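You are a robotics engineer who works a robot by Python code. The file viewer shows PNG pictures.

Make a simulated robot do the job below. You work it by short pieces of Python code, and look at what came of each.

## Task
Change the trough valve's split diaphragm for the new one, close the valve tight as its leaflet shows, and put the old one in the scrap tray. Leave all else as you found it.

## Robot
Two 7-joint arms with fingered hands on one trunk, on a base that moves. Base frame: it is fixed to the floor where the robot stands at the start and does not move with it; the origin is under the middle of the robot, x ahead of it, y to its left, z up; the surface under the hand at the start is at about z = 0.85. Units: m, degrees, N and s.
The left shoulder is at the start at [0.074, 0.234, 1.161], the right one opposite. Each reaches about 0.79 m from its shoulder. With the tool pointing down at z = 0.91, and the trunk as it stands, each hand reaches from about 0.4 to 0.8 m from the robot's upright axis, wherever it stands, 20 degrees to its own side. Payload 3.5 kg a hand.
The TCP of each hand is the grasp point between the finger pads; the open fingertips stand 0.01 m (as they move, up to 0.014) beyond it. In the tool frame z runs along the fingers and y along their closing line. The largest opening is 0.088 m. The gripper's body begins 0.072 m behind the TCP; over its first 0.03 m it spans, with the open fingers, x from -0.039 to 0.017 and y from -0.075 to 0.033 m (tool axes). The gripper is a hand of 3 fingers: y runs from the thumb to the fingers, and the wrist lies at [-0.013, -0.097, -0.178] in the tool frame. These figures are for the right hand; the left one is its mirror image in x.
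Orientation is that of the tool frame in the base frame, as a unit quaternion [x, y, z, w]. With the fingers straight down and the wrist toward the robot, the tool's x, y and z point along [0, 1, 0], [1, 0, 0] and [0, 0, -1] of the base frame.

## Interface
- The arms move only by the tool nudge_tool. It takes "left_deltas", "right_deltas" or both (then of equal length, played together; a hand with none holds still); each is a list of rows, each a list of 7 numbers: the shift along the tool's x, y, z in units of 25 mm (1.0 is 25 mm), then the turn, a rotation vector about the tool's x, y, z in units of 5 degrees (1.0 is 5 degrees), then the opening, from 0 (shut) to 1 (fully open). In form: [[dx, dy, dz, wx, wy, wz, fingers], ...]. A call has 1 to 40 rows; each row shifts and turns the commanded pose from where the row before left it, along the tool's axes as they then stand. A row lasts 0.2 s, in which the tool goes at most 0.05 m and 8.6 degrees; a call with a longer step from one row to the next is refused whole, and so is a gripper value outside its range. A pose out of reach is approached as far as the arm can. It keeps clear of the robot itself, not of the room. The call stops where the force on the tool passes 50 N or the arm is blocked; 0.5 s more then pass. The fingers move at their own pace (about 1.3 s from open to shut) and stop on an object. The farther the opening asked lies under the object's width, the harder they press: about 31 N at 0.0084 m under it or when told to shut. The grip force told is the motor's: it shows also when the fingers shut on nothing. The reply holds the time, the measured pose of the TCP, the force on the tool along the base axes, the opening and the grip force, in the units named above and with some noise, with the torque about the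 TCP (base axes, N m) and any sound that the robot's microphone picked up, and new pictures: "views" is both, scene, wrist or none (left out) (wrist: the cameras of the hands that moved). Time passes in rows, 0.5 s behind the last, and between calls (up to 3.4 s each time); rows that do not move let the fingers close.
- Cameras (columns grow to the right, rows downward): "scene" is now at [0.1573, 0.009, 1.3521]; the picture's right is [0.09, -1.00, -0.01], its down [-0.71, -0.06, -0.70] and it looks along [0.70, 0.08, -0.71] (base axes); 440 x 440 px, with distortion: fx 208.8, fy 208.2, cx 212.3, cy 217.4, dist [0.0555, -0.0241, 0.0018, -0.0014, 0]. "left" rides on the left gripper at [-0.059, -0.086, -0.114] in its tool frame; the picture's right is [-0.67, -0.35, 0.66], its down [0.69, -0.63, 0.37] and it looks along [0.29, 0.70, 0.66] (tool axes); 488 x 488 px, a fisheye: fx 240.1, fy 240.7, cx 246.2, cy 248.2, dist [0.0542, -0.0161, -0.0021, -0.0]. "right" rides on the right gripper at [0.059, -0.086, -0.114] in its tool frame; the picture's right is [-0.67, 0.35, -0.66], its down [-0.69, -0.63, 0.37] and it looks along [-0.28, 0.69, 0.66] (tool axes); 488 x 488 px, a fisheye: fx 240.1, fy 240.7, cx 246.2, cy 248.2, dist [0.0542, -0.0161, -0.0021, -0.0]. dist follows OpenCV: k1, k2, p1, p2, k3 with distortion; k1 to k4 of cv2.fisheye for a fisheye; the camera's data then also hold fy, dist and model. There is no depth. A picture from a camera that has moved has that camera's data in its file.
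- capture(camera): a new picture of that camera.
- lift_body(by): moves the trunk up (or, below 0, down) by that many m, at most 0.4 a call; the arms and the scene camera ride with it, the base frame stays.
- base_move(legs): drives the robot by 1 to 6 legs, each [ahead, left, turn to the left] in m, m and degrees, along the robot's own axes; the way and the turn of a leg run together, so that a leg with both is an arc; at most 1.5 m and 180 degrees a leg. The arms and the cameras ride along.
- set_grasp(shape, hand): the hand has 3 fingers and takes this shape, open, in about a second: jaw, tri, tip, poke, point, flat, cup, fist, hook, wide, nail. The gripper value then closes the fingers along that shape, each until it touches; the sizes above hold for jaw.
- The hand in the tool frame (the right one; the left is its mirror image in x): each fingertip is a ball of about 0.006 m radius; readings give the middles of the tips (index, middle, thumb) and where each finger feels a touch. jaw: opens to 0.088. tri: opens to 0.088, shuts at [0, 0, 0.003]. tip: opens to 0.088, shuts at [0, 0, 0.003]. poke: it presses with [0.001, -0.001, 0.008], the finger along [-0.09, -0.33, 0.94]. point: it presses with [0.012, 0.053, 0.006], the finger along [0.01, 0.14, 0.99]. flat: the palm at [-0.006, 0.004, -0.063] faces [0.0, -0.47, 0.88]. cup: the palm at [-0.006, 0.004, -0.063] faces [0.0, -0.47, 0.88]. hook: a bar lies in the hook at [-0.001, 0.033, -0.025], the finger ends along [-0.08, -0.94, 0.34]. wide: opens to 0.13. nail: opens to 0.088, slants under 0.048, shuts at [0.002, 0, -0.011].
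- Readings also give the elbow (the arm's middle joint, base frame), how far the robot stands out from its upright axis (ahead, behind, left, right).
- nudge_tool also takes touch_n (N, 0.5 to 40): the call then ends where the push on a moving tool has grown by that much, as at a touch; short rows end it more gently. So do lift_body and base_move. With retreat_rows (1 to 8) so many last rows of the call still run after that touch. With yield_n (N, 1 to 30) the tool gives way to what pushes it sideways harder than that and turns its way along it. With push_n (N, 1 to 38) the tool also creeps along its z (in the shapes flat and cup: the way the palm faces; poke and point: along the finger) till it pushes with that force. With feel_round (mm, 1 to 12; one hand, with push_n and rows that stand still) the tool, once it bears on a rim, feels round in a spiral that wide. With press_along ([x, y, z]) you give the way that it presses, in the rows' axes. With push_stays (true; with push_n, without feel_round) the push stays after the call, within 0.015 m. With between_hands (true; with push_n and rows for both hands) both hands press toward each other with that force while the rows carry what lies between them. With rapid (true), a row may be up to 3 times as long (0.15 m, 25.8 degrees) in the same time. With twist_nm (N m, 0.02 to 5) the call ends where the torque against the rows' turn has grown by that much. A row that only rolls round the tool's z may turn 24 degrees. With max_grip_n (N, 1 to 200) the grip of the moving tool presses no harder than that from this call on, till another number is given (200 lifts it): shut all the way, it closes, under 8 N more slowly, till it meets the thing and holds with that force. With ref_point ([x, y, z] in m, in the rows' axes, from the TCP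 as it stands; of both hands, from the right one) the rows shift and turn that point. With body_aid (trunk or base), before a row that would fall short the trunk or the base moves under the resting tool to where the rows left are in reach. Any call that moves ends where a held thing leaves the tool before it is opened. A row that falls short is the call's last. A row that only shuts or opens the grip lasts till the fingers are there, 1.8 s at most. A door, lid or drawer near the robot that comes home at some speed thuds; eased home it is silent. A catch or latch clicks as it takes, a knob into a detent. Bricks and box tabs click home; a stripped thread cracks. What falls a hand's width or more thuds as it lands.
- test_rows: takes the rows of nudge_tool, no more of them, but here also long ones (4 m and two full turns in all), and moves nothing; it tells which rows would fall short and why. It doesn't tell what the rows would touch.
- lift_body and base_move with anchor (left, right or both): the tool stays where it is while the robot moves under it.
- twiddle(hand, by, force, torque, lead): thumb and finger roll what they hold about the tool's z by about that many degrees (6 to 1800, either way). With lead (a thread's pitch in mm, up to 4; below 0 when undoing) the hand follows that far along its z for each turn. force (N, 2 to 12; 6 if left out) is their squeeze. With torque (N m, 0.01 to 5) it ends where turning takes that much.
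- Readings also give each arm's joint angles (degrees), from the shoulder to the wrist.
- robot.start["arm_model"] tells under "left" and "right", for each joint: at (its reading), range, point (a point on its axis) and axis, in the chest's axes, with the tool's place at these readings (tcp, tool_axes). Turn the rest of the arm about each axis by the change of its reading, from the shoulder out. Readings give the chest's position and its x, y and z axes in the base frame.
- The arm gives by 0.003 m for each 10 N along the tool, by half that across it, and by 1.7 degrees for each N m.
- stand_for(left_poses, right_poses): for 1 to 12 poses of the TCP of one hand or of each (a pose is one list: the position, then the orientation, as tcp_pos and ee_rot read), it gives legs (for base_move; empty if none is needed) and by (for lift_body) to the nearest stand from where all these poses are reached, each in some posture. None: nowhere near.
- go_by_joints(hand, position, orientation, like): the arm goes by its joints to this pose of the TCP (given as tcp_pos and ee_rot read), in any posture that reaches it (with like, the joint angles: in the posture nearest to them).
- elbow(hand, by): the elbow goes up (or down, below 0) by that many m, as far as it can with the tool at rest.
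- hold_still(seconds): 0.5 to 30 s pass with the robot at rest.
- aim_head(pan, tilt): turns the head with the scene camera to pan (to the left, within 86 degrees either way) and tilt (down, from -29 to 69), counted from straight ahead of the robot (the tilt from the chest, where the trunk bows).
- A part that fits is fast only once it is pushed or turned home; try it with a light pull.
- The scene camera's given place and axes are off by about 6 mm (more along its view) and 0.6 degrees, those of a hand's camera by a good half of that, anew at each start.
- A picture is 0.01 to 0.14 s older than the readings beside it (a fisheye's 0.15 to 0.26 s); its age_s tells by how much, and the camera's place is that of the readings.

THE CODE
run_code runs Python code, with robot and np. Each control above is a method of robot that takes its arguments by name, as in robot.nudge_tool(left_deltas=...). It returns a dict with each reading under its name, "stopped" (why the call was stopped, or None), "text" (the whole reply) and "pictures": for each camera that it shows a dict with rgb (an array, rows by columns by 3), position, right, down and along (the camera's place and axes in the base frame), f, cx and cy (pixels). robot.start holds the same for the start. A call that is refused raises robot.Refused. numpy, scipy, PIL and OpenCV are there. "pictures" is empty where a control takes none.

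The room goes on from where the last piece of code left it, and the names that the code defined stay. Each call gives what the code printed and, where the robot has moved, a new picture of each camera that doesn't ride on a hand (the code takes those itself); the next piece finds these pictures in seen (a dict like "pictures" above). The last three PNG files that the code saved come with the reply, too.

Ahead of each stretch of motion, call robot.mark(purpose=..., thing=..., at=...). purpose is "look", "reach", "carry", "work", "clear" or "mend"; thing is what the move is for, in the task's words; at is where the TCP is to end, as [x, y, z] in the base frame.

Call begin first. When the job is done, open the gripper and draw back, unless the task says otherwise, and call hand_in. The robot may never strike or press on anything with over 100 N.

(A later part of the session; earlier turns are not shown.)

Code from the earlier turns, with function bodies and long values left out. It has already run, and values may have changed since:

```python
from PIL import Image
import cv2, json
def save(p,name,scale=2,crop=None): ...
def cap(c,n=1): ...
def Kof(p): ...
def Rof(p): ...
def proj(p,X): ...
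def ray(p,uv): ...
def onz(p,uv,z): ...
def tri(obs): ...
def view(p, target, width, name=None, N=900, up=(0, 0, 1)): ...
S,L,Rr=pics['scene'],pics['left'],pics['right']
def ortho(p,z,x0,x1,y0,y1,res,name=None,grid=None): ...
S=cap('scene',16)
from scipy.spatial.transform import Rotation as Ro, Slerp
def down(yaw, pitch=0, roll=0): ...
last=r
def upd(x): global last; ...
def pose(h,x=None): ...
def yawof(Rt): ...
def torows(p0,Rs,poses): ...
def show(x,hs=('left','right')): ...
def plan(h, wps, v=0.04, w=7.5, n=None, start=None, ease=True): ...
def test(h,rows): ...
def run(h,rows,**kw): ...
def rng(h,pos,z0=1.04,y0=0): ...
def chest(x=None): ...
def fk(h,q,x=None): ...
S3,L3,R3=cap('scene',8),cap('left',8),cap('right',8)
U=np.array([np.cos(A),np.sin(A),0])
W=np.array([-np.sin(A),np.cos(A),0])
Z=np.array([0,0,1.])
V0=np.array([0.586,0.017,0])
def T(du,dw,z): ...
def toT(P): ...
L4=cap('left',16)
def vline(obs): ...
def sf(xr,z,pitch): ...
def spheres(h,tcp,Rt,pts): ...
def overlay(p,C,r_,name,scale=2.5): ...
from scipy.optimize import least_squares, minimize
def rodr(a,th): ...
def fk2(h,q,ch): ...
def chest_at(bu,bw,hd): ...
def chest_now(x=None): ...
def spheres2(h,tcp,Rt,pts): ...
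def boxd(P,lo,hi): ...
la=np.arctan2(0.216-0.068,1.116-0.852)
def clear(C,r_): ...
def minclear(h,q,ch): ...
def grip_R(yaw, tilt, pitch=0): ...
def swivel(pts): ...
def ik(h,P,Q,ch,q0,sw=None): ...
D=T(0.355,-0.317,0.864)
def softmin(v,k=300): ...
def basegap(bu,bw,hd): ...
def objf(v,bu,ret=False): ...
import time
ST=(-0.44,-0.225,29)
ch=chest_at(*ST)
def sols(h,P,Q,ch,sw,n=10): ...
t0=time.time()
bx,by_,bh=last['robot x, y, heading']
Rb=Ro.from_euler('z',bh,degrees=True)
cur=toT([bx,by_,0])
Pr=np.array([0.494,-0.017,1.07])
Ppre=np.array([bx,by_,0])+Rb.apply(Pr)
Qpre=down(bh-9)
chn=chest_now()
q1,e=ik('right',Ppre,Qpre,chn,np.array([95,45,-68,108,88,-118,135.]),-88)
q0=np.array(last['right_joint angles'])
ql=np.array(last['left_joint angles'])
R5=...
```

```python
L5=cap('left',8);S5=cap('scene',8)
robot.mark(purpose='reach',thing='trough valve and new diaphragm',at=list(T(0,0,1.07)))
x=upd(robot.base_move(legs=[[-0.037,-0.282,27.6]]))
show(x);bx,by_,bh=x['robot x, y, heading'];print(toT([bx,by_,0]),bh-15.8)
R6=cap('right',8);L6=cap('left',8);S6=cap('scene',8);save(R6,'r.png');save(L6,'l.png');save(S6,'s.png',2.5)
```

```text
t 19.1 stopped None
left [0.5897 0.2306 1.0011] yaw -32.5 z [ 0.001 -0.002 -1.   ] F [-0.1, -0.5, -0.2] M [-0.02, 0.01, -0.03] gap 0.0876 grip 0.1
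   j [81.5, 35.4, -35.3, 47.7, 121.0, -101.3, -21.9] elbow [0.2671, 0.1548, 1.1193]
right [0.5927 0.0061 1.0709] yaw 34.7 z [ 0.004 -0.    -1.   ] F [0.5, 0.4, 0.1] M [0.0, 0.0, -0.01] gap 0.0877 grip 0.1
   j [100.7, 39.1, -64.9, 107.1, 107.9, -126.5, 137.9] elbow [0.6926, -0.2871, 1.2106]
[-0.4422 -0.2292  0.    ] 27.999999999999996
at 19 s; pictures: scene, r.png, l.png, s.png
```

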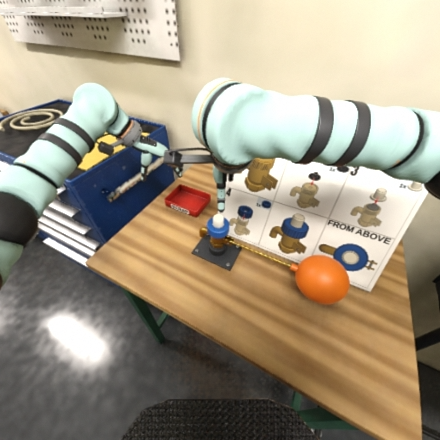

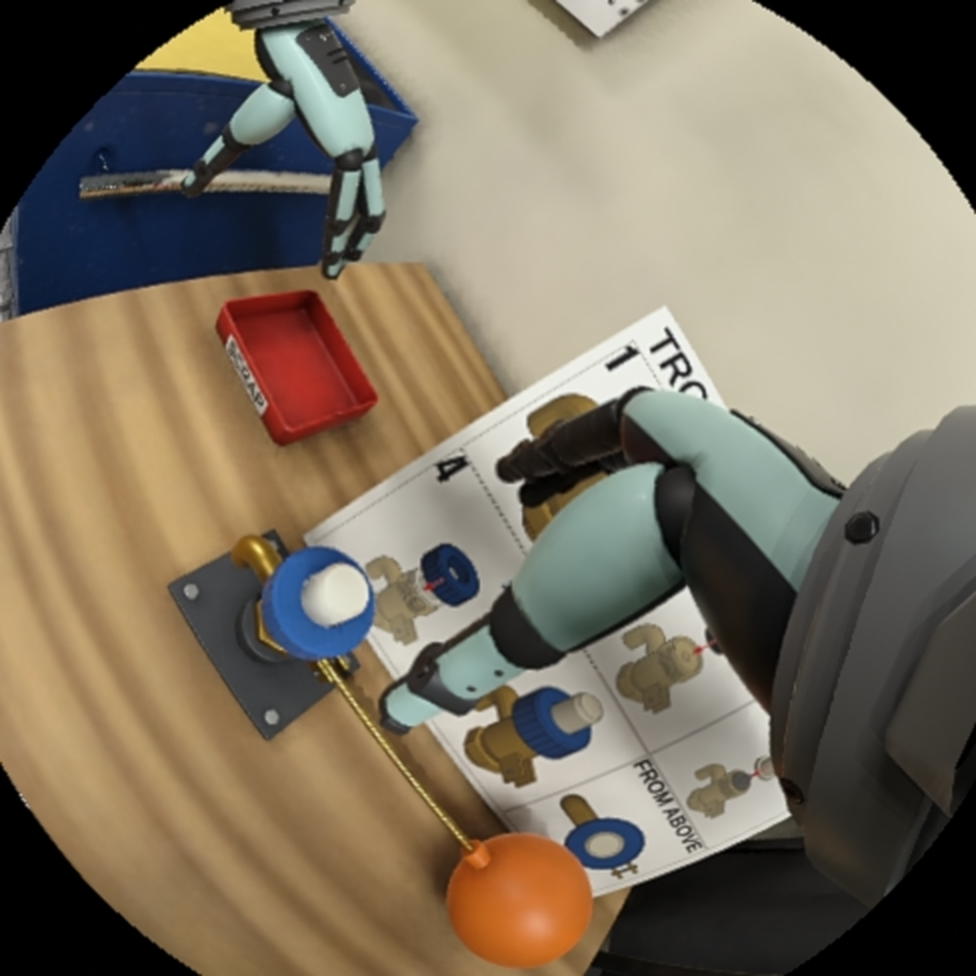

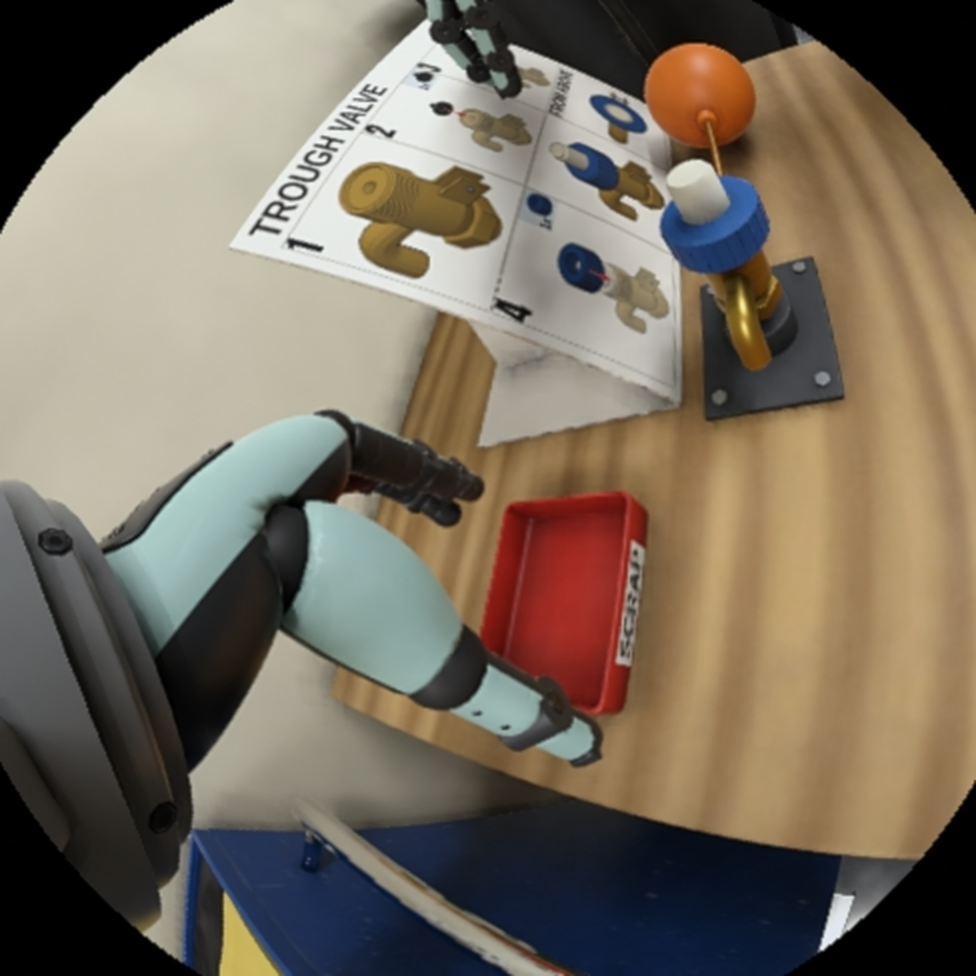

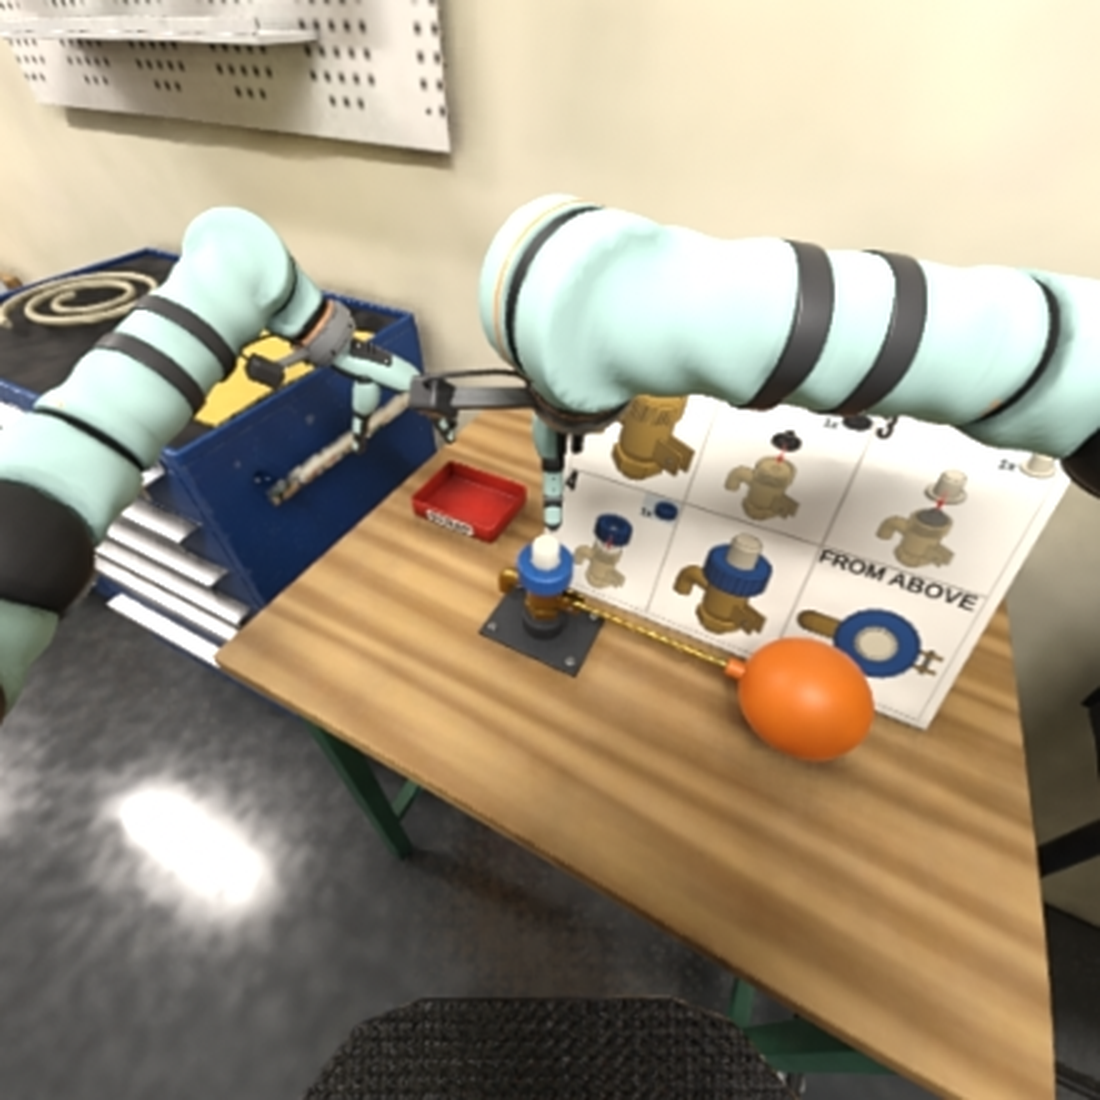

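```python
VW={'S':('scene',S),'S3':('scene',S3),'S6':('scene',S6),'L':('left',L),'L3':('left',L3),'L4':('left',L4),'L6':('left',L6),'R':('right',Rr),'R3':('right',R3),'R5':('right',R5),'R6':('right',R6)}
scr={'FL':T(-0.031,0.047,0.859),'FR':T(-0.031,-0.047,0.859),'BL':T(0.034,0.047,0.859),'BR':T(0.034,-0.047,0.859)}
OBS=[];tiles=[]
def screwobs(p,P):
    q_=view(p,P,0.04,None,N=120);im=q_['rgb'].astype(float)
    g=im.min(2);sat=im.max(2)-im.min(2);g=g-1.5*sat
    gs=cv2.GaussianBlur(g,(0,0),6)-cv2.GaussianBlur(g,(0,0),16)
    yy,xx=np.mgrid[:120,:120];gs[np.hypot(xx-60,yy-60)>36]=-99
    y0,x0=np.unravel_index(gs.argmax(),gs.shape);c=np.array([x0,y0],float)
    for _ in range(5):
        rr=np.hypot(xx-c[0],yy-c[1]);bg=np.median(im.mean(2)[(rr>19)&(rr<24)]);pk=np.percentile(im.mean(2)[rr<12],60)
        w=np.clip((im.mean(2)-bg)/max(pk-bg,1)-0.2,0,0.6)*(rr<19);c=np.array([(w*xx).sum(),(w*yy).sum()])/max(w.sum(),1e-6)
    t=q_['rgb'].copy();cv2.drawMarker(t,tuple(int(round(v)) for v in c),(255,0,0),cv2.MARKER_CROSS,8)
    return proj(p,p['position']+ray(q_,c))[0],t
SO={}
for k,P in scr.items():
    row=[]
    for n,(c,p) in VW.items():
        uv,t=screwobs(p,P);SO[k,n]=uv;cv2.putText(t,k+' '+n,(2,12),0,0.4,(0,255,0),1);row.append(t)
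    tiles.append(np.hstack(row))
Image.fromarray(np.vstack(tiles)).save('l.png')
```

```text
at 19 s; pictures: l.png
```

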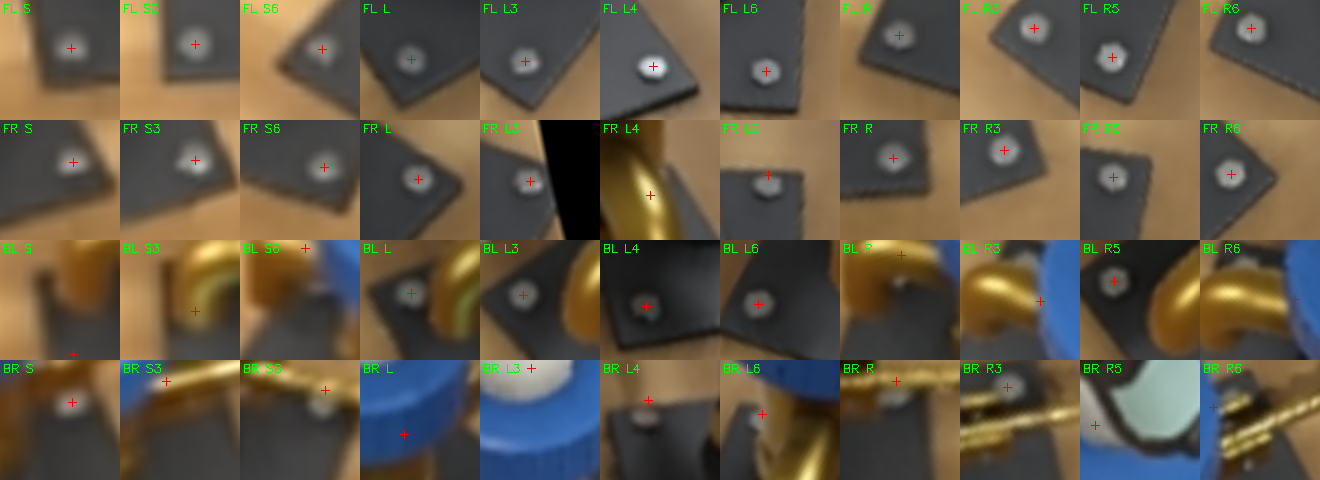

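```python
def LP(s,w): return T(0.068+s*np.sin(la),w,0.852+s*np.cos(la))
def leafimg(p):
    ss=np.arange(0.32,-0.02,-0.001);ww=np.arange(0.06,-0.40,-0.001);Wg,Sg=np.meshgrid(ww,ss)
    P=V0+(0.068+Sg.reshape(-1,1)*np.sin(la))*U+Wg.reshape(-1,1)*W+(0.852+Sg.reshape(-1,1)*np.cos(la))*Z
    m=proj(p,P).astype(np.float32).reshape(*Sg.shape,2);return cv2.remap(p['rgb'],m[...,0],m[...,1],cv2.INTER_CUBIC)
LI={n:leafimg(p) for n,(c,p) in VW.items()}
ref=LI['R'];gry=lambda im:cv2.GaussianBlur(im.astype(np.float32).mean(2),(0,0),1.5)
cent=[(45,68),(50,38),(110,38),(175,38),(100,100),(60,125),(140,140),(40,198),(140,200),(88,235),(175,68),(230,105),(280,72),(230,150),(228,232),(228,280),(190,258)]
LO={}
for i,(cx_,cy_) in enumerate(cent):
    tp=gry(ref)[cy_-16:cy_+17,cx_-16:cx_+17]
    for n,(c,p) in VW.items():
        x0,y0=max(cx_-36,0),max(cy_-36,0);sub=gry(LI[n])[y0:cy_+37,x0:cx_+37]
        m=cv2.matchTemplate(sub,tp,cv2.TM_CCOEFF_NORMED);j,k=np.unravel_index(m.argmax(),m.shape)
        if m.max()<0.86 or not(0<j<m.shape[0]-1 and 0<k<m.shape[1]-1): continue
        dx=(m[j,k-1]-m[j,k+1])/(2*(m[j,k-1]-2*m[j,k]+m[j,k+1]));dy=(m[j-1,k]-m[j+1,k])/(2*(m[j-1,k]-2*m[j,k]+m[j+1,k]))
        LO['p%d'%i,n]=proj(p,LP(0.32-(y0+j+16+dy)*0.001,0.06-(x0+k+16+dx)*0.001))[0]
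good=[('FL',n) for n in VW]+[('FR',n) for n in VW if n not in('L4','L6')]+[('BL',n) for n in ('L','L3','L4','L6','R5')]+[('BR','S'),('BR','R3')]
OB={k:SO[k] for k in good};OB.update(LO)
def fixcam(p,d):
    Rm=Rof(p);q_=dict(p);q_['position']=p['position']+Rm@d[:3];R2=Rm@Ro.from_rotvec(d[3:6]).as_matrix()
    q_['right'],q_['down'],q_['along']=R2.T;return q_
def BA(OB,extra=None):
    from collections import Counter
    cnt=Counter(k for k,n in OB);names=[k for k in cnt if cnt[k]>=3];cams=['scene','left','right']
    X0=np.array([tri([(VW[n][1],uv) for (kk,n),uv in OB.items() if kk==k])[0] for k in names])
    byv={n:([names.index(k) for (k,nn) in OB if nn==n and k in names],np.array([uv for (k,nn),uv in OB.items() if nn==n and k in names])) for n in VW}
    vn=list(VW)
    def f(v):
        d=v[:18].reshape(3,6);e=v[18:18+6*len(vn)].reshape(-1,6);X=v[18+6*len(vn):].reshape(-1,3);out=[]
        for i,n in enumerate(vn):
            idx,uv=byv[n]
            if idx: out.append(((proj(fixcam(VW[n][1],d[cams.index(VW[n][0])]+e[i]),X[idx])-uv)/0.3).ravel())
        out.append((d/np.array([[.005]*3+[.01]*3,[.003]*3+[.006]*3,[.003]*3+[.006]*3])).ravel());out.append((e/np.array([.0004]*3+[.001]*3)).ravel())
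        return np.concatenate(out)
    s=least_squares(f,np.r_[np.zeros(18+6*len(vn)),X0.ravel()],loss='soft_l1',x_scale=0.003,max_nfev=25)
    d=s.x[:18].reshape(3,6);X=s.x[18+6*len(vn):].reshape(-1,3)
    cov=np.linalg.pinv(s.jac.T@s.jac);sd=np.sqrt(np.diag(cov))
    print('rms',np.sqrt(np.mean(s.fun**2)),'n',len(s.fun));print((d*[1e3,1e3,1e3,57.3,57.3,57.3]).round(2));print((sd[:18].reshape(3,6)*[1e3,1e3,1e3,57.3,57.3,57.3]).round(2))
    print((s.x[18:18+6*len(vn)].reshape(-1,6)*[1e3,1e3,1e3,57.3,57.3,57.3]).round(2))
    return dict(zip(cams,d)),dict(zip(names,X)),sd[18+6*len(vn):].reshape(-1,3)
print({n:sum(1 for k,nn in OB if nn==n) for n in VW})
CAL,PT,sd=BA(OB)
for k in ('FL','FR','BL'): print(k,PT[k].round(4),toT(PT[k]))
print(sd[:3])
Image.fromarray(np.hstack([LI['R'],LI['S6'],LI['R6']])).save('l.png')
```

```text
{'S': 20, 'S3': 15, 'S6': 14, 'L': 20, 'L3': 19, 'L4': 17, 'L6': 19, 'R': 19, 'R3': 15, 'R5': 8, 'R6': 10}
rms 2.6319083135702463 n 432
[[-8.22  3.41  3.09  0.34  0.2   0.22]
 [-1.05 -1.71  3.04  0.02  0.15 -0.18]
 [ 2.85  2.54 -1.68 -0.32 -0.3   0.15]]
[[2.68 3.08 2.51 0.24 0.25 0.17]
 [1.9  1.52 2.02 0.16 0.14 0.17]
 [2.09 1.57 1.92 0.17 0.16 0.15]]
[[-0.02  0.1  -0.06 -0.02  0.    0.  ]
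 [-0.02  0.07  0.   -0.01  0.    0.  ]
 [ 0.01 -0.15  0.08  0.04 -0.   -0.  ]
 [-0.33 -0.01  1.46 -0.06 -0.09 -0.08]
 [-0.62  0.09 -3.18  0.09 -0.02 -0.  ]
 [ 0.76  0.37  0.69 -0.03  0.06  0.03]
 [ 0.26 -1.16 -0.44  0.02  0.04  0.01]
 [ 0.11 -0.42  0.22  0.04  0.04  0.02]
 [-0.11  0.09 -2.61 -0.01 -0.04 -0.01]
 [-0.58 -0.14  0.92  0.01 -0.03  0.04]
 [ 0.91  0.9  -0.21 -0.06  0.02 -0.04]]
FL [0.5479 0.0571 0.8613] [-0.0257  0.049   0.8613]
FR [ 0.5734 -0.0351  0.8612] [-0.0263 -0.0467  0.8612]
BL [0.6115 0.0752 0.8614] [0.0404 0.049  0.8614]
[[0.00081851 0.00117773 0.00296972]
 [0.00096539 0.00135489 0.00304222]
 [0.00084113 0.00122606 0.00303797]]
at 19 s; pictures: l.png
```

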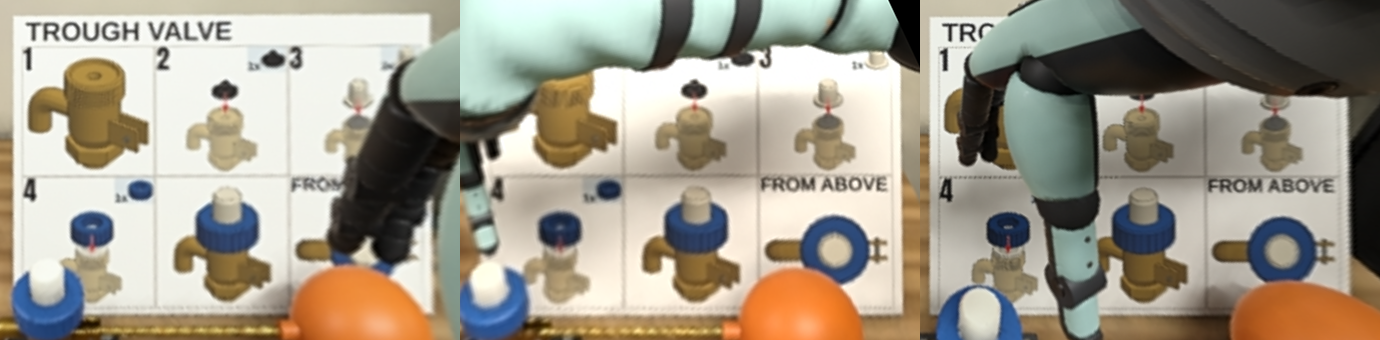

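```python
def resid(OB,CAL,PT):
    o={}
    for (k,n),uv in OB.items():
        if k in PT: o[k,n]=proj(fixcam(VW[n][1],CAL[VW[n][0]]),PT[k])[0]-uv
    return o
o=resid(OB,CAL,PT)
for n in VW: print(n,' '.join('%s(%.1f,%.1f)'%(k,*v) for (k,nn),v in o.items() if nn==n))
```

```text
S FL(-0.1,-0.1) FR(0.1,0.2) p0(-0.0,0.2) p1(-0.1,0.0) p2(0.0,0.1) p3(-0.0,0.0) p4(-0.3,0.3) p5(-0.1,0.1) p6(0.1,0.2) p7(0.0,0.1) p8(0.1,0.2) p9(-0.1,0.3) p10(0.0,0.0) p11(0.1,0.0) p12(0.1,0.2) p13(0.3,0.2) p14(0.1,-0.1) p15(0.1,0.2) p16(-0.0,0.1)
S3 FL(-0.1,0.1) FR(0.1,-0.1) p0(-0.1,0.3) p1(-0.1,0.1) p2(-0.0,0.1) p3(0.0,0.0) p5(-0.0,0.2) p6(-0.0,0.1) p7(0.0,0.1) p8(-0.0,0.0) p9(-0.2,0.0) p11(0.5,0.0) p14(-0.0,0.1) p15(-0.0,0.1) p16(0.0,0.1)
S6 FL(0.1,-0.2) FR(0.1,-0.3) p4(-0.0,-0.4) p5(-0.2,-0.7) p6(0.1,-0.2) p7(0.2,-0.3) p8(-0.0,-0.1) p9(-0.1,-0.1) p11(-0.1,-0.0) p12(-0.0,0.0) p13(-0.1,-0.3) p14(-0.1,-0.4) p15(-0.0,-0.2) p16(-0.0,-0.2)
L FL(-1.0,-0.2) FR(-1.1,0.0) BL(-1.0,0.3) p0(-0.6,0.7) p1(-0.7,0.8) p2(-0.7,0.8) p3(-0.8,0.8) p4(-0.8,0.7) p5(-0.8,0.6) p6(-1.0,0.7) p7(-0.8,0.5) p8(-1.0,0.5) p9(-0.9,0.3) p10(-0.8,0.8) p11(-1.0,0.7) p12(-0.9,0.7) p13(-1.0,0.6) p14(-1.1,0.4) p15(-1.1,0.3) p16(-1.1,0.4)
L3 FL(1.0,-0.1) FR(1.2,-0.3) BL(0.9,-0.1) p0(0.2,-1.9) p1(-0.0,-2.0) p2(0.2,-2.1) p3(0.4,-2.0) p4(0.2,-1.5) p5(0.5,-1.6) p6(0.7,-1.6) p7(0.7,-1.0) p8(0.8,-1.3) p9(0.6,-1.0) p10(0.5,-1.8) p11(0.6,-1.8) p13(0.8,-1.5) p14(0.8,-1.2) p15(0.7,-1.0) p16(0.9,-1.1)
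L4 FL(0.6,0.8) BL(0.3,0.6) p0(1.0,0.8) p1(1.3,0.6) p2(1.2,0.6) p3(0.8,0.5) p4(1.2,0.6) p5(1.1,0.8) p6(0.8,0.6) p7(1.0,0.7) p8(0.8,0.5) p9(0.6,0.7) p10(0.9,0.5) p11(0.9,0.5) p12(0.9,0.4) p13(0.8,0.4) p16(0.8,0.5)
L6 FL(0.5,-1.2) BL(0.6,-1.1) p0(0.3,-1.3) p1(0.3,-1.2) p2(0.3,-1.0) p3(0.4,-0.8) p4(-0.1,-1.1) p5(0.5,-1.1) p6(0.2,-0.9) p7(0.3,-1.1) p8(0.4,-0.8) p9(0.5,-1.0) p10(0.4,-0.8) p11(0.6,-0.6) p12(0.4,-0.6) p13(-0.1,-0.6) p14(0.4,-0.8) p15(0.3,-0.7) p16(0.4,-0.7)
R FL(0.5,-0.5) FR(0.4,-0.7) p0(0.3,-0.2) p1(0.2,-0.3) p2(0.2,-0.3) p3(0.1,-0.2) p4(0.1,-0.3) p5(0.4,-0.3) p6(0.2,-0.4) p7(0.4,-0.4) p8(0.3,-0.4) p9(0.3,-0.4) p10(0.2,-0.3) p11(0.2,-0.3) p12(0.2,-0.2) p13(0.3,-0.0) p14(0.5,-0.4) p15(0.4,-0.3) p16(0.3,-0.5)
R3 FL(-1.3,0.4) FR(-1.1,0.6) p0(-0.5,-0.7) p1(-0.3,-1.1) p2(-0.1,-0.6) p4(0.1,0.1) p5(-0.5,-0.4) p6(-0.5,0.1) p7(-1.1,-0.3) p8(-0.5,0.2) p9(-0.9,-0.0) p14(-0.3,0.4) p15(-0.6,0.4) p16(-0.5,0.3)
R5 FL(-0.3,-0.8) FR(-0.5,-0.7) BL(-0.2,-0.5) p0(-0.8,0.1) p1(-0.9,0.2) p9(-0.3,-0.2) p14(-1.1,-0.3) p15(-0.5,-0.0)
R6 FL(0.6,1.3) FR(0.6,1.3) p1(1.1,1.3) p7(1.0,1.0) p9(0.8,1.2) p11(0.7,0.5) p12(4.8,-14.5) p13(0.6,0.7) p14(0.7,1.0) p15(0.8,0.8)
at 19 s; pictures: none, as the robot has not moved
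```

```python
R7=cap('right',8);L7=cap('left',8);S7=cap('scene',8)
for a,b in [(R6,R7),(L6,L7),(S6,S7)]:
    print(a['position'],b['position'],a['along'],b['along'])
    print(screwobs(a,scr['FL'])[0],screwobs(b,scr['FL'])[0])
print(robot.capture(camera='right')['text'])
```

```text
[0.4884 0.0065 1.1833] [0.4884 0.0065 1.1833] [ 0.7364  0.1625 -0.6568] [ 0.7364  0.1625 -0.6568]
[ 94.97991202 295.08493285] [ 94.98001627 295.08097156]
[0.4859 0.2273 1.1155] [0.4859 0.2273 1.1155] [ 0.7398 -0.1345 -0.6593] [ 0.7398 -0.1345 -0.6593]
[410.87251386 188.62708971] [410.87492266 188.6313599 ]
[ 0.3369 -0.2131  1.3488] [ 0.3369 -0.2131  1.3488] [ 0.4997  0.4746 -0.7246] [ 0.4997  0.4746 -0.7246]
[196.32434825 249.98280668] [196.31330409 249.98056056]
taken
at 19 s; pictures: none, as the robot has not moved
```

```python
STAND={'S':0,'L':0,'R':0,'S3':1,'L3':1,'R3':1,'L4':1,'R5':1,'S6':2,'L6':2,'R6':2}
OB.pop(('p12','R6'),None)
def movecam(p,o):
    Rz=Ro.from_euler('z',o[2]).as_matrix();q_=dict(p);q_['position']=V0+Rz@(p['position']-V0)+[o[0],o[1],0]
    for k in('right','down','along'):q_[k]=Rz@np.array(p[k])
    return q_
def BA(OB,se=(.0003,.0007),cur=2,intr=True):
    from collections import Counter
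    cnt=Counter(k for k,n in OB);names=[k for k in cnt if cnt[k]>=3];cams=['scene','left','right']
    X0=np.array([tri([(VW[n][1],uv) for (kk,n),uv in OB.items() if kk==k])[0] for k in names])
    byv={n:([names.index(k) for (k,nn) in OB if nn==n and k in names],np.array([uv for (k,nn),uv in OB.items() if nn==n and k in names])) for n in VW}
    vn=list(VW);ns=max(STAND.values())+1;i1=18;i2=i1+6*len(vn);i3=i2+3*ns;i4=i3+9
    so=np.array([[.02,.02,.02]]*ns);so[cur]=1e-6
    def f(v):
        d=v[:i1].reshape(3,6);e=v[i1:i2].reshape(-1,6);o=v[i2:i3].reshape(-1,3);kk=v[i3:i4].reshape(3,3);X=v[i4:].reshape(-1,3);out=[]
        for i,n in enumerate(vn):
            idx,uv=byv[n];ci=cams.index(VW[n][0])
            if idx:
                p=movecam(fixcam(VW[n][1],d[ci]+e[i]),o[STAND[n]]);p['f']*=1+kk[ci,0];p['fy']*=1+kk[ci,0];p['cx']+=240*kk[ci,1];p['cy']+=240*kk[ci,2]
                out.append(((proj(p,X[idx])-uv)/0.2).ravel())
        out+=[(d/np.array([[.005]*3+[.01]*3,[.003]*3+[.006]*3,[.003]*3+[.006]*3])).ravel(),(e/np.array([se[0]]*3+[se[1]]*3)).ravel(),(o/so).ravel(),kk.ravel()/(0.004 if intr else 1e-6)]
        return np.concatenate(out)
    s=least_squares(f,np.r_[np.zeros(i4),X0.ravel()],x_scale=0.003,max_nfev=15)
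    d=s.x[:18].reshape(3,6);X=s.x[i4:].reshape(-1,3);sd=np.sqrt(np.diag(np.linalg.pinv(s.jac.T@s.jac)));sc=np.array([1e3,1e3,1e3,57.3,57.3,57.3])
    np.set_printoptions(suppress=True,linewidth=160)
    print('rms',np.sqrt(np.mean(s.fun**2)),'n',len(s.fun));print((d*sc).round(2));print((sd[:18].reshape(3,6)*sc).round(2))
    print('stands',(s.x[i2:i3].reshape(-1,3)*[1e3,1e3,57.3]).round(2),'intr',s.x[i3:i4].round(4))
    print(dict(zip(vn,(s.x[i1:i2].reshape(-1,6)*sc).round(1).tolist())))
    return dict(zip(cams,d)),dict(zip(names,X)),s.x[i2:i3].reshape(-1,3)
for intr in (True,False):
    CAL,PT,SOFF=BA(OB,intr=intr)
    for k in ('FL','FR','BL'): print(k,PT[k].round(4),toT(PT[k]))
```

```text
rms 0.7731788789984062 n 448
[[-9.43 -0.03  8.49  0.57  0.02 -0.16]
 [-1.29 -2.27  1.74 -0.23  0.24 -0.55]
 [ 4.6   0.68  0.23 -0.08 -0.43 -0.22]]
[[2.01 2.25 2.44 0.18 0.2  0.14]
 [1.44 1.09 1.47 0.18 0.16 0.14]
 [1.44 1.07 1.58 0.17 0.16 0.12]]
stands [[ 2.67  2.14  0.03]
 [-1.56  1.42 -0.09]
 [-0.   -0.    0.  ]] intr [-0.0018 -0.0027 -0.0051  0.0022  0.0024  0.0017 -0.0024  0.0028  0.0004]
{'S': [0.2, 0.5, -0.2, -0.1, 0.0, 0.0], 'S3': [0.1, -0.0, 0.1, 0.0, 0.0, -0.0], 'S6': [-0.3, -0.5, 0.2, 0.1, -0.1, -0.0], 'L': [0.2, 0.3, 0.9, -0.1, -0.0, 0.0], 'L3': [-0.4, -0.4, -0.9, 0.1, 0.0, -0.0], 'L4': [0.4, 0.3, 0.7, -0.0, 0.0, 0.0], 'L6': [-0.2, -0.2, -0.6, 0.0, -0.0, 0.0], 'R': [0.0, 0.0, 0.2, -0.0, 0.0, -0.0], 'R3': [-0.0, -0.4, -0.8, 0.1, -0.0, -0.0], 'R5': [-0.4, 0.0, 0.8, -0.0, -0.0, 0.0], 'R6': [0.5, 0.3, -0.2, -0.0, 0.0, 0.0]}
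FL [0.5483 0.0593 0.8653] [-0.0248  0.051   0.8653]
FR [ 0.5742 -0.0318  0.8652] [-0.0246 -0.0438  0.8652]
BL [0.611  0.0777 0.8654] [0.0406 0.0516 0.8654]
rms 0.7881875261589946 n 448
[[-8.65  1.63  7.22  0.41  0.13 -0.17]
 [-1.2  -2.85  2.36 -0.23  0.09 -0.61]
 [ 4.31  0.75 -0.8  -0.05 -0.52 -0.23]]
[[1.73 2.09 1.67 0.16 0.17 0.13]
 [1.38 0.98 1.39 0.12 0.09 0.12]
 [1.4  0.98 1.36 0.12 0.1  0.11]]
stands [[ 2.5   2.12  0.02]
 [-1.58  1.4  -0.1 ]
 [-0.   -0.    0.  ]] intr [-0. -0. -0.  0.  0.  0. -0.  0.  0.]
{'S': [0.2, 0.6, -0.3, -0.1, 0.1, 0.0], 'S3': [0.1, -0.1, 0.1, 0.0, 0.0, -0.0], 'S6': [-0.3, -0.5, 0.2, 0.1, -0.1, -0.0], 'L': [0.2, 0.2, 0.9, -0.1, -0.0, 0.0], 'L3': [-0.3, -0.3, -1.0, 0.1, 0.0, -0.0], 'L4': [0.4, 0.3, 0.7, -0.0, 0.0, 0.0], 'L6': [-0.2, -0.2, -0.6, 0.0, -0.0, 0.0], 'R': [0.0, 0.0, 0.2, -0.0, 0.0, -0.0], 'R3': [-0.0, -0.4, -0.9, 0.1, -0.0, -0.0], 'R5': [-0.4, 0.0, 0.9, -0.0, -0.0, 0.0], 'R6': [0.5, 0.4, -0.2, -0.0, 0.0, 0.0]}
FL [0.5482 0.0591 0.8654] [-0.0249  0.0508  0.8654]
FR [ 0.5743 -0.0321  0.8653] [-0.0247 -0.044   0.8653]
BL [0.611  0.0775 0.8656] [0.0405 0.0514 0.8656]
at 19 s; pictures: none, as the robot has not moved
```

```python
x=upd(robot.hold_still(seconds=0.5));show(x);print(x['robot x, y, heading'])
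R7=cap('right',8);L7=cap('left',8);S7=cap('scene',8)
for a,b in [(R6,R7),(L6,L7),(S6,S7)]:
    print(a['position'],b['position'],a['along'],b['along'])
    print(onz(a,screwobs(a,scr['FL'])[0],0.862),onz(b,screwobs(b,scr['FL'])[0],0.862))
```

```text
t 19.6 stopped None
left [0.5895 0.2306 1.0013] yaw -32.5 z [ 0.001 -0.002 -1.   ] F [0.9, -0.5, 0.6] M [0.02, -0.01, 0.02] gap 0.0876 grip 0.1
   j [81.5, 35.5, -35.3, 47.8, 121.0, -101.3, -21.9] elbow [0.2642, 0.1571, 1.1151]
right [0.5924 0.006  1.071 ] yaw 34.7 z [ 0.004 -0.    -1.   ] F [0.6, 0.0, -0.8] M [0.01, 0.01, -0.01] gap 0.0877 grip 0.1
   j [100.8, 39.1, -64.9, 107.1, 107.9, -126.5, 138.0] elbow [0.695, -0.2847, 1.209]
[0.2229, -0.3238, 43.8]
[0.4884 0.0065 1.1833] [0.4881 0.0064 1.1834] [ 0.7364  0.1625 -0.6568] [ 0.7366  0.1628 -0.6565]
[0.54905582 0.06269806 0.862     ] [0.54949519 0.06172317 0.862     ]
[0.4859 0.2273 1.1155] [0.4856 0.2272 1.1157] [ 0.7398 -0.1345 -0.6593] [ 0.74   -0.1343 -0.6591]
[0.54566745 0.06135341 0.862     ] [0.54573418 0.06033087 0.862     ]
[ 0.3369 -0.2131  1.3488] [ 0.3368 -0.2132  1.3488] [ 0.4997  0.4746 -0.7246] [ 0.4997  0.4748 -0.7245]
[0.55055063 0.05125812 0.862     ] [0.55044726 0.05113178 0.862     ]
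at 20 s; pictures: scene
```

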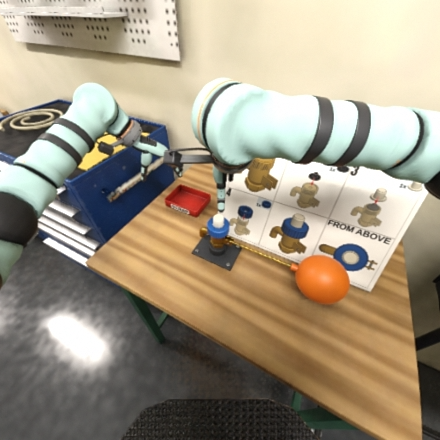

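```python
def addview(n,c,p,stand,screws=('FL','FR'),leaf=True,drop=()):
    VW[n]=(c,p);STAND[n]=stand
    for k in list(OB):
        if k[1]==n: del OB[k]
    pc=fixcam(p,CAL[c]);ts=[]
    for k in screws:
        uv,t=screwobs(pc,PT[k] if k in PT else scr[k]);OB[k,n]=uv;ts.append(t)
    if leaf:
        li=gry(leafimg(p))
        for i,(cx_,cy_) in enumerate(cent):
            tp=gry(ref)[cy_-16:cy_+17,cx_-16:cx_+17];x0,y0=max(cx_-36,0),max(cy_-36,0);sub=li[y0:cy_+37,x0:cx_+37]
            m=cv2.matchTemplate(sub,tp,cv2.TM_CCOEFF_NORMED);j,k=np.unravel_index(m.argmax(),m.shape)
            if m.max()<0.88 or not(0<j<m.shape[0]-1 and 0<k<m.shape[1]-1): continue
            dx=(m[j,k-1]-m[j,k+1])/(2*(m[j,k-1]-2*m[j,k]+m[j,k+1]));dy=(m[j-1,k]-m[j+1,k])/(2*(m[j-1,k]-2*m[j,k]+m[j+1,k]))
            uv=proj(p,LP(0.32-(y0+j+16+dy)*0.001,0.06-(x0+k+16+dx)*0.001))[0]
            if np.linalg.norm(proj(pc,PT['p%d'%i])[0]-uv)<4: OB['p%d'%i,n]=uv
    return ts
addview('R6','right',R7,2);addview('L6','left',L7,2,('FL','BL'));addview('S6','scene',S7,2)
STAND.update({'L3':3,'R3':3,'S3':3})
CAL,PT,SOFF=BA(OB,intr=False)
for k in ('FL','FR','BL'): print(k,PT[k].round(4),toT(PT[k]))
ctr=(PT['FR']+PT['BL'])/2;print('plate centre',ctr)
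def cc(n): return movecam(fixcam(VW[n][1],CAL[VW[n][0]]),SOFF[STAND[n]])
def circ(c,r_,z,n=72):
    th=np.linspace(0,2*np.pi,n);return np.stack([c[0]+r_*np.cos(th),c[1]+r_*np.sin(th),np.full(n,z)],1)
def drawc(q_,circles):
    im=q_['rgb'].copy()
    for c,r_,z,col in circles:
        for uv in proj(q_,circ(c,r_,z,48)): cv2.circle(im,tuple(int(round(v*8)) for v in uv),8,col,-1,cv2.LINE_AA,3)
    return im
ims=[]
for n in ('R6','L6','L4'):
    q_=view(cc(n),[ctr[0],ctr[1],0.965],0.1,None,N=600)
    ims.append(drawc(q_,[(ctr,0.028,0.968,(255,0,0)),(ctr,0.028,0.948,(255,255,0)),(ctr,0.0125,0.994,(0,255,0))]))
Image.fromarray(np.hstack(ims)).save('l.png')
```

```text
rms 0.7177008353441925 n 451
[[-9.37  1.49  7.09  0.4   0.39  0.16]
 [-1.37 -3.73  3.01  0.12  0.23 -0.3 ]
 [ 4.02  1.16 -1.51 -0.36 -0.35  0.07]]
[[1.76 2.09 1.7  0.16 0.18 0.15]
 [1.39 1.   1.41 0.14 0.09 0.14]
 [1.42 1.   1.38 0.14 0.11 0.13]]
stands [[ 2.19  1.84  0.03]
 [ 0.31 -0.22 -0.16]
 [-0.   -0.    0.  ]
 [-2.31  0.25 -0.05]] intr [-0. -0. -0.  0.  0.  0. -0.  0.  0.]
{'S': [0.2, 0.4, -0.3, -0.1, 0.1, 0.0], 'S3': [0.1, -0.2, 0.1, 0.0, 0.0, -0.0], 'S6': [-0.3, -0.2, 0.1, 0.0, -0.1, -0.0], 'L': [0.2, 0.3, 0.8, -0.1, -0.0, 0.0], 'L3': [-0.4, -0.4, -0.9, 0.1, -0.0, -0.0], 'L4': [0.5, 0.1, 0.4, -0.0, 0.0, 0.0], 'L6': [-0.3, -0.1, -0.3, 0.0, -0.0, -0.0], 'R': [0.1, -0.0, 0.2, -0.0, 0.0, 0.0], 'R3': [0.2, -0.5, -0.6, 0.1, -0.0, 0.0], 'R5': [-0.5, 0.2, 0.5, -0.0, -0.0, -0.0], 'R6': [0.3, 0.4, -0.1, -0.0, 0.0, -0.0]}
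FL [0.5481 0.0571 0.8661] [-0.0255  0.0489  0.8661]
FR [ 0.5733 -0.0342  0.8661] [-0.0261 -0.0458  0.8661]
BL [0.611  0.0749 0.8664] [0.0398 0.0489 0.8664]
plate centre [0.59216325 0.02033853 0.86624093]
at 20 s; pictures: l.png
```

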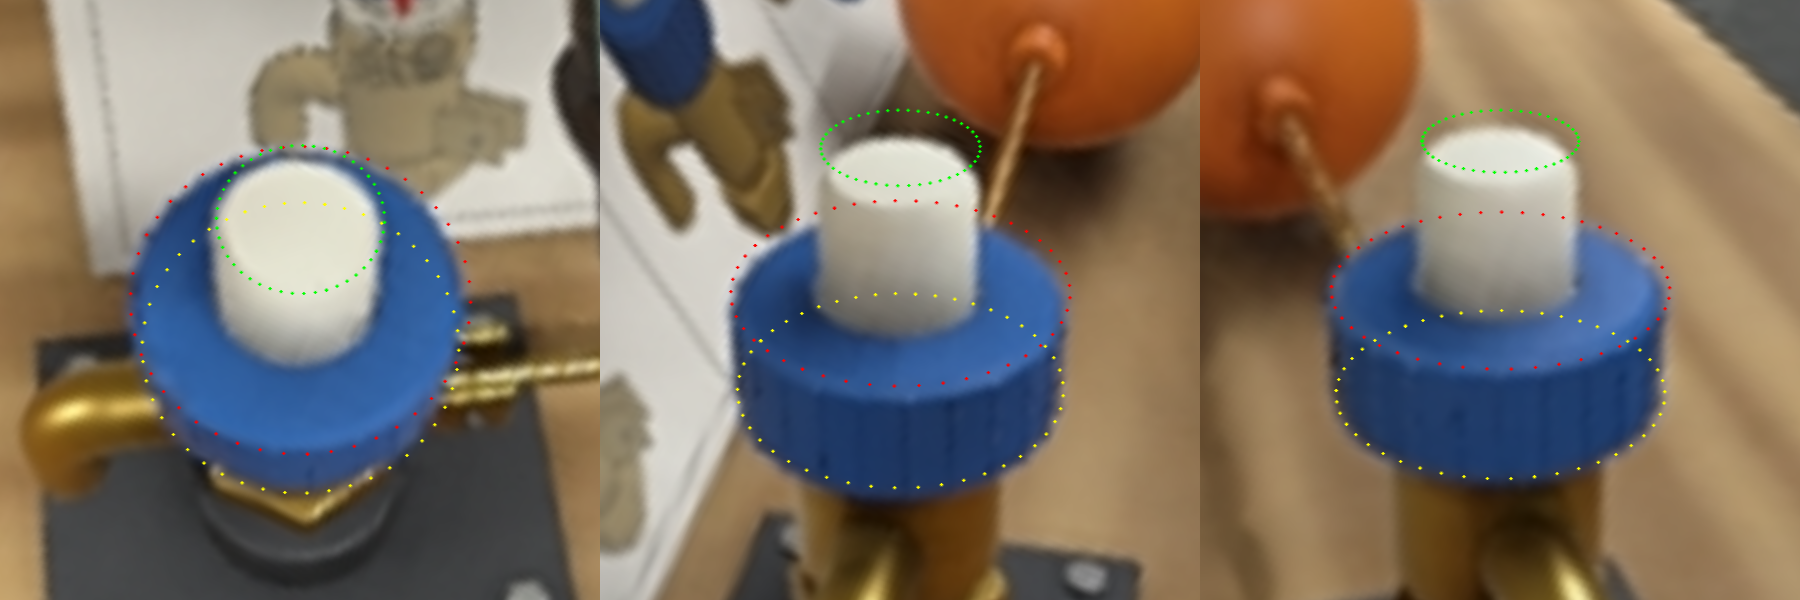

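```python
C=np.array([0.5925,0.0208,0])
def at(z,c=None): c=C if c is None else c;return np.array([c[0],c[1],z])
Y0=32.0
p,Rt=pose('right')
poses=[(at(0.958),down(Y0),1)]+[(at(0.958),down(Y0+a),1) for a in range(10,181,10)]
test('right',torows(p,Rt,poses))
q_=np.array(last['right_joint angles'])
for a in range(0,181,30):
    q_,e=ik('right',at(0.958),down(Y0+a),chest_now(),q_,-90);print(a,q_.round(0),min(minclear('right',q_,chest_now()).items(),key=lambda kv:kv[1]))
rows=plan('right',[(at(1.01),down(Y0),0.93),(at(0.958),down(Y0),0.86)],v=0.025)+[[0,0,0,0,0,0,0.86]]
robot.mark(purpose='reach',thing='ring nut of the trough valve',at=list(at(0.958)))
x=run('right',rows)
R8=cap('right',8);L8=cap('left',8)
ims=[]
for c,p in (('right',R8),('left',L8)):
    q_=view(fixcam(p,CAL[c]),at(0.962),0.12,None,N=800)
    ims.append(drawc(q_,[(C,0.028,0.966,(255,0,0)),(C,0.028,0.945,(255,255,0)),(C,0.0125,0.991,(0,255,0))]))
Image.fromarray(np.hstack(ims)).save('l.png')
```

```text
right hand would fall short: row 19 (row 19: joint 5 at its end (1 is at the shoulder); short by 0.001 m and 3.0 degrees; another posture of the arm reaches the last pose; with body_aid the robot looks for a place from which the rows are in reach)
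right fingertips at the last pose, as now bent (base frame): [[0.554, -0.009, 0.955], [0.546, 0.002, 0.954], [0.635, 0.048, 0.956]]
0 [  91.   33.  -74.  104.   90. -116.  138.] ('leaf', 0.078)
30 [ 88.  42. -73. 108.  79. -89.  98.] ('leaf', 0.083)
60 [ 86.  47. -72. 105.  86. -66.  51.] ('leaf', 0.094)
90 [ 87.  46. -71.  94. 114. -61.   0.] ('leaf', 0.099)
120 [ 89.  39. -72.  78. 142. -79. -37.] ('leaf', 0.076)
150 [  93.   28.  -73.   59.  160. -107.  -57.] ('leaf', 0.06)
180 [  89.   14.  -52.   44.  162. -151.  -53.] ('leaf', 0.053)
t 21.4 stopped None
right [0.5914 0.0199 0.9571] yaw 31.9 z [ 0.005  0.002 -1.   ] F [-0.1, 1.7, -0.2] M [0.01, 0.0, 0.0] gap 0.0763 grip 0.1
   j [89.3, 32.9, -71.4, 105.1, 90.3, -120.6, 140.0] elbow [0.6889, -0.271, 1.1359]
    ["right joints allow a turn about the tool's z of: [60.0, -170.0]"]
at 21 s; pictures: scene, l.png
```

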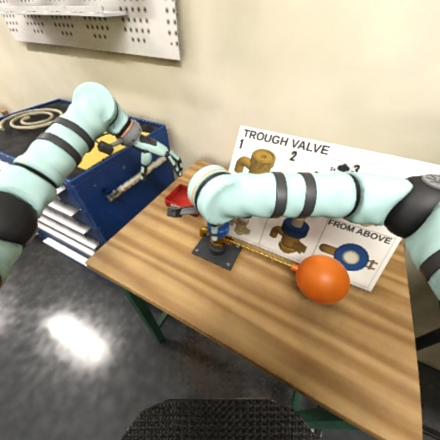

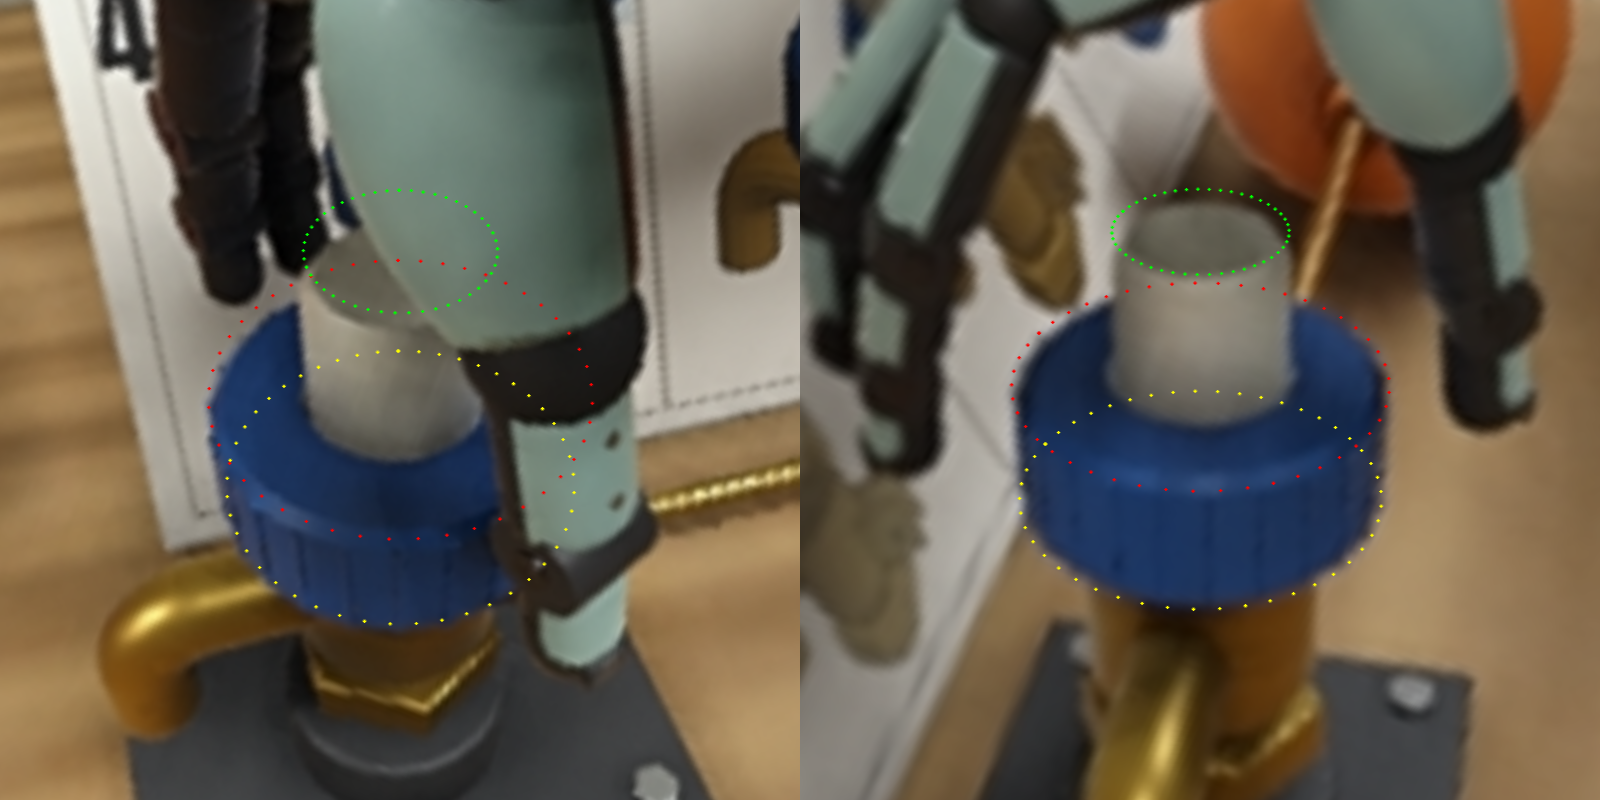

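```python
def tips(h,x=None):
    x=x or last;p,Rt=pose(h,x);return p+Rt.apply(np.array(x[h+'_fingertips']))
def drawballs(im,q_,Ps,r_=0.006,col=(255,0,255)):
    for P in Ps:
        uv=proj(q_,P)[0];D_=np.linalg.norm(P-q_['position']);cv2.circle(im,tuple(int(round(v*8)) for v in uv),int(8*r_*q_['f']/D_),col,1,cv2.LINE_AA,3)
    return im
print(last['right_fingertips'])
ims=[]
for c,p in (('right',R8),('left',L8)):
    q_=view(fixcam(p,CAL[c]),at(0.962),0.12,None,N=800)
    ims.append(drawballs((255*(q_['rgb']/255.)**0.6).astype(np.uint8),q_,tips('right')))
Image.fromarray(np.hstack(ims)).save('l.png')
q_=view(fixcam(L8,CAL['left']),pose('left')[0],0.14,None,N=800);a=drawballs((255*(q_['rgb']/255.)**0.6).astype(np.uint8),q_,tips('left'))
q_=view(fixcam(R7,CAL['right']),pose('left')[0],0.14,None,N=800);b=drawballs((255*(q_['rgb']/255.)**0.6).astype(np.uint8),q_,tips('left'))
Image.fromarray(np.hstack([a,b])).save('r.png')
```

```text
[[0.0045, 0.044, 0.0037], [-0.0083, 0.044, 0.0029], [-0.0001, -0.0451, 0.0026]]
at 21 s; pictures: l.png, r.png
```

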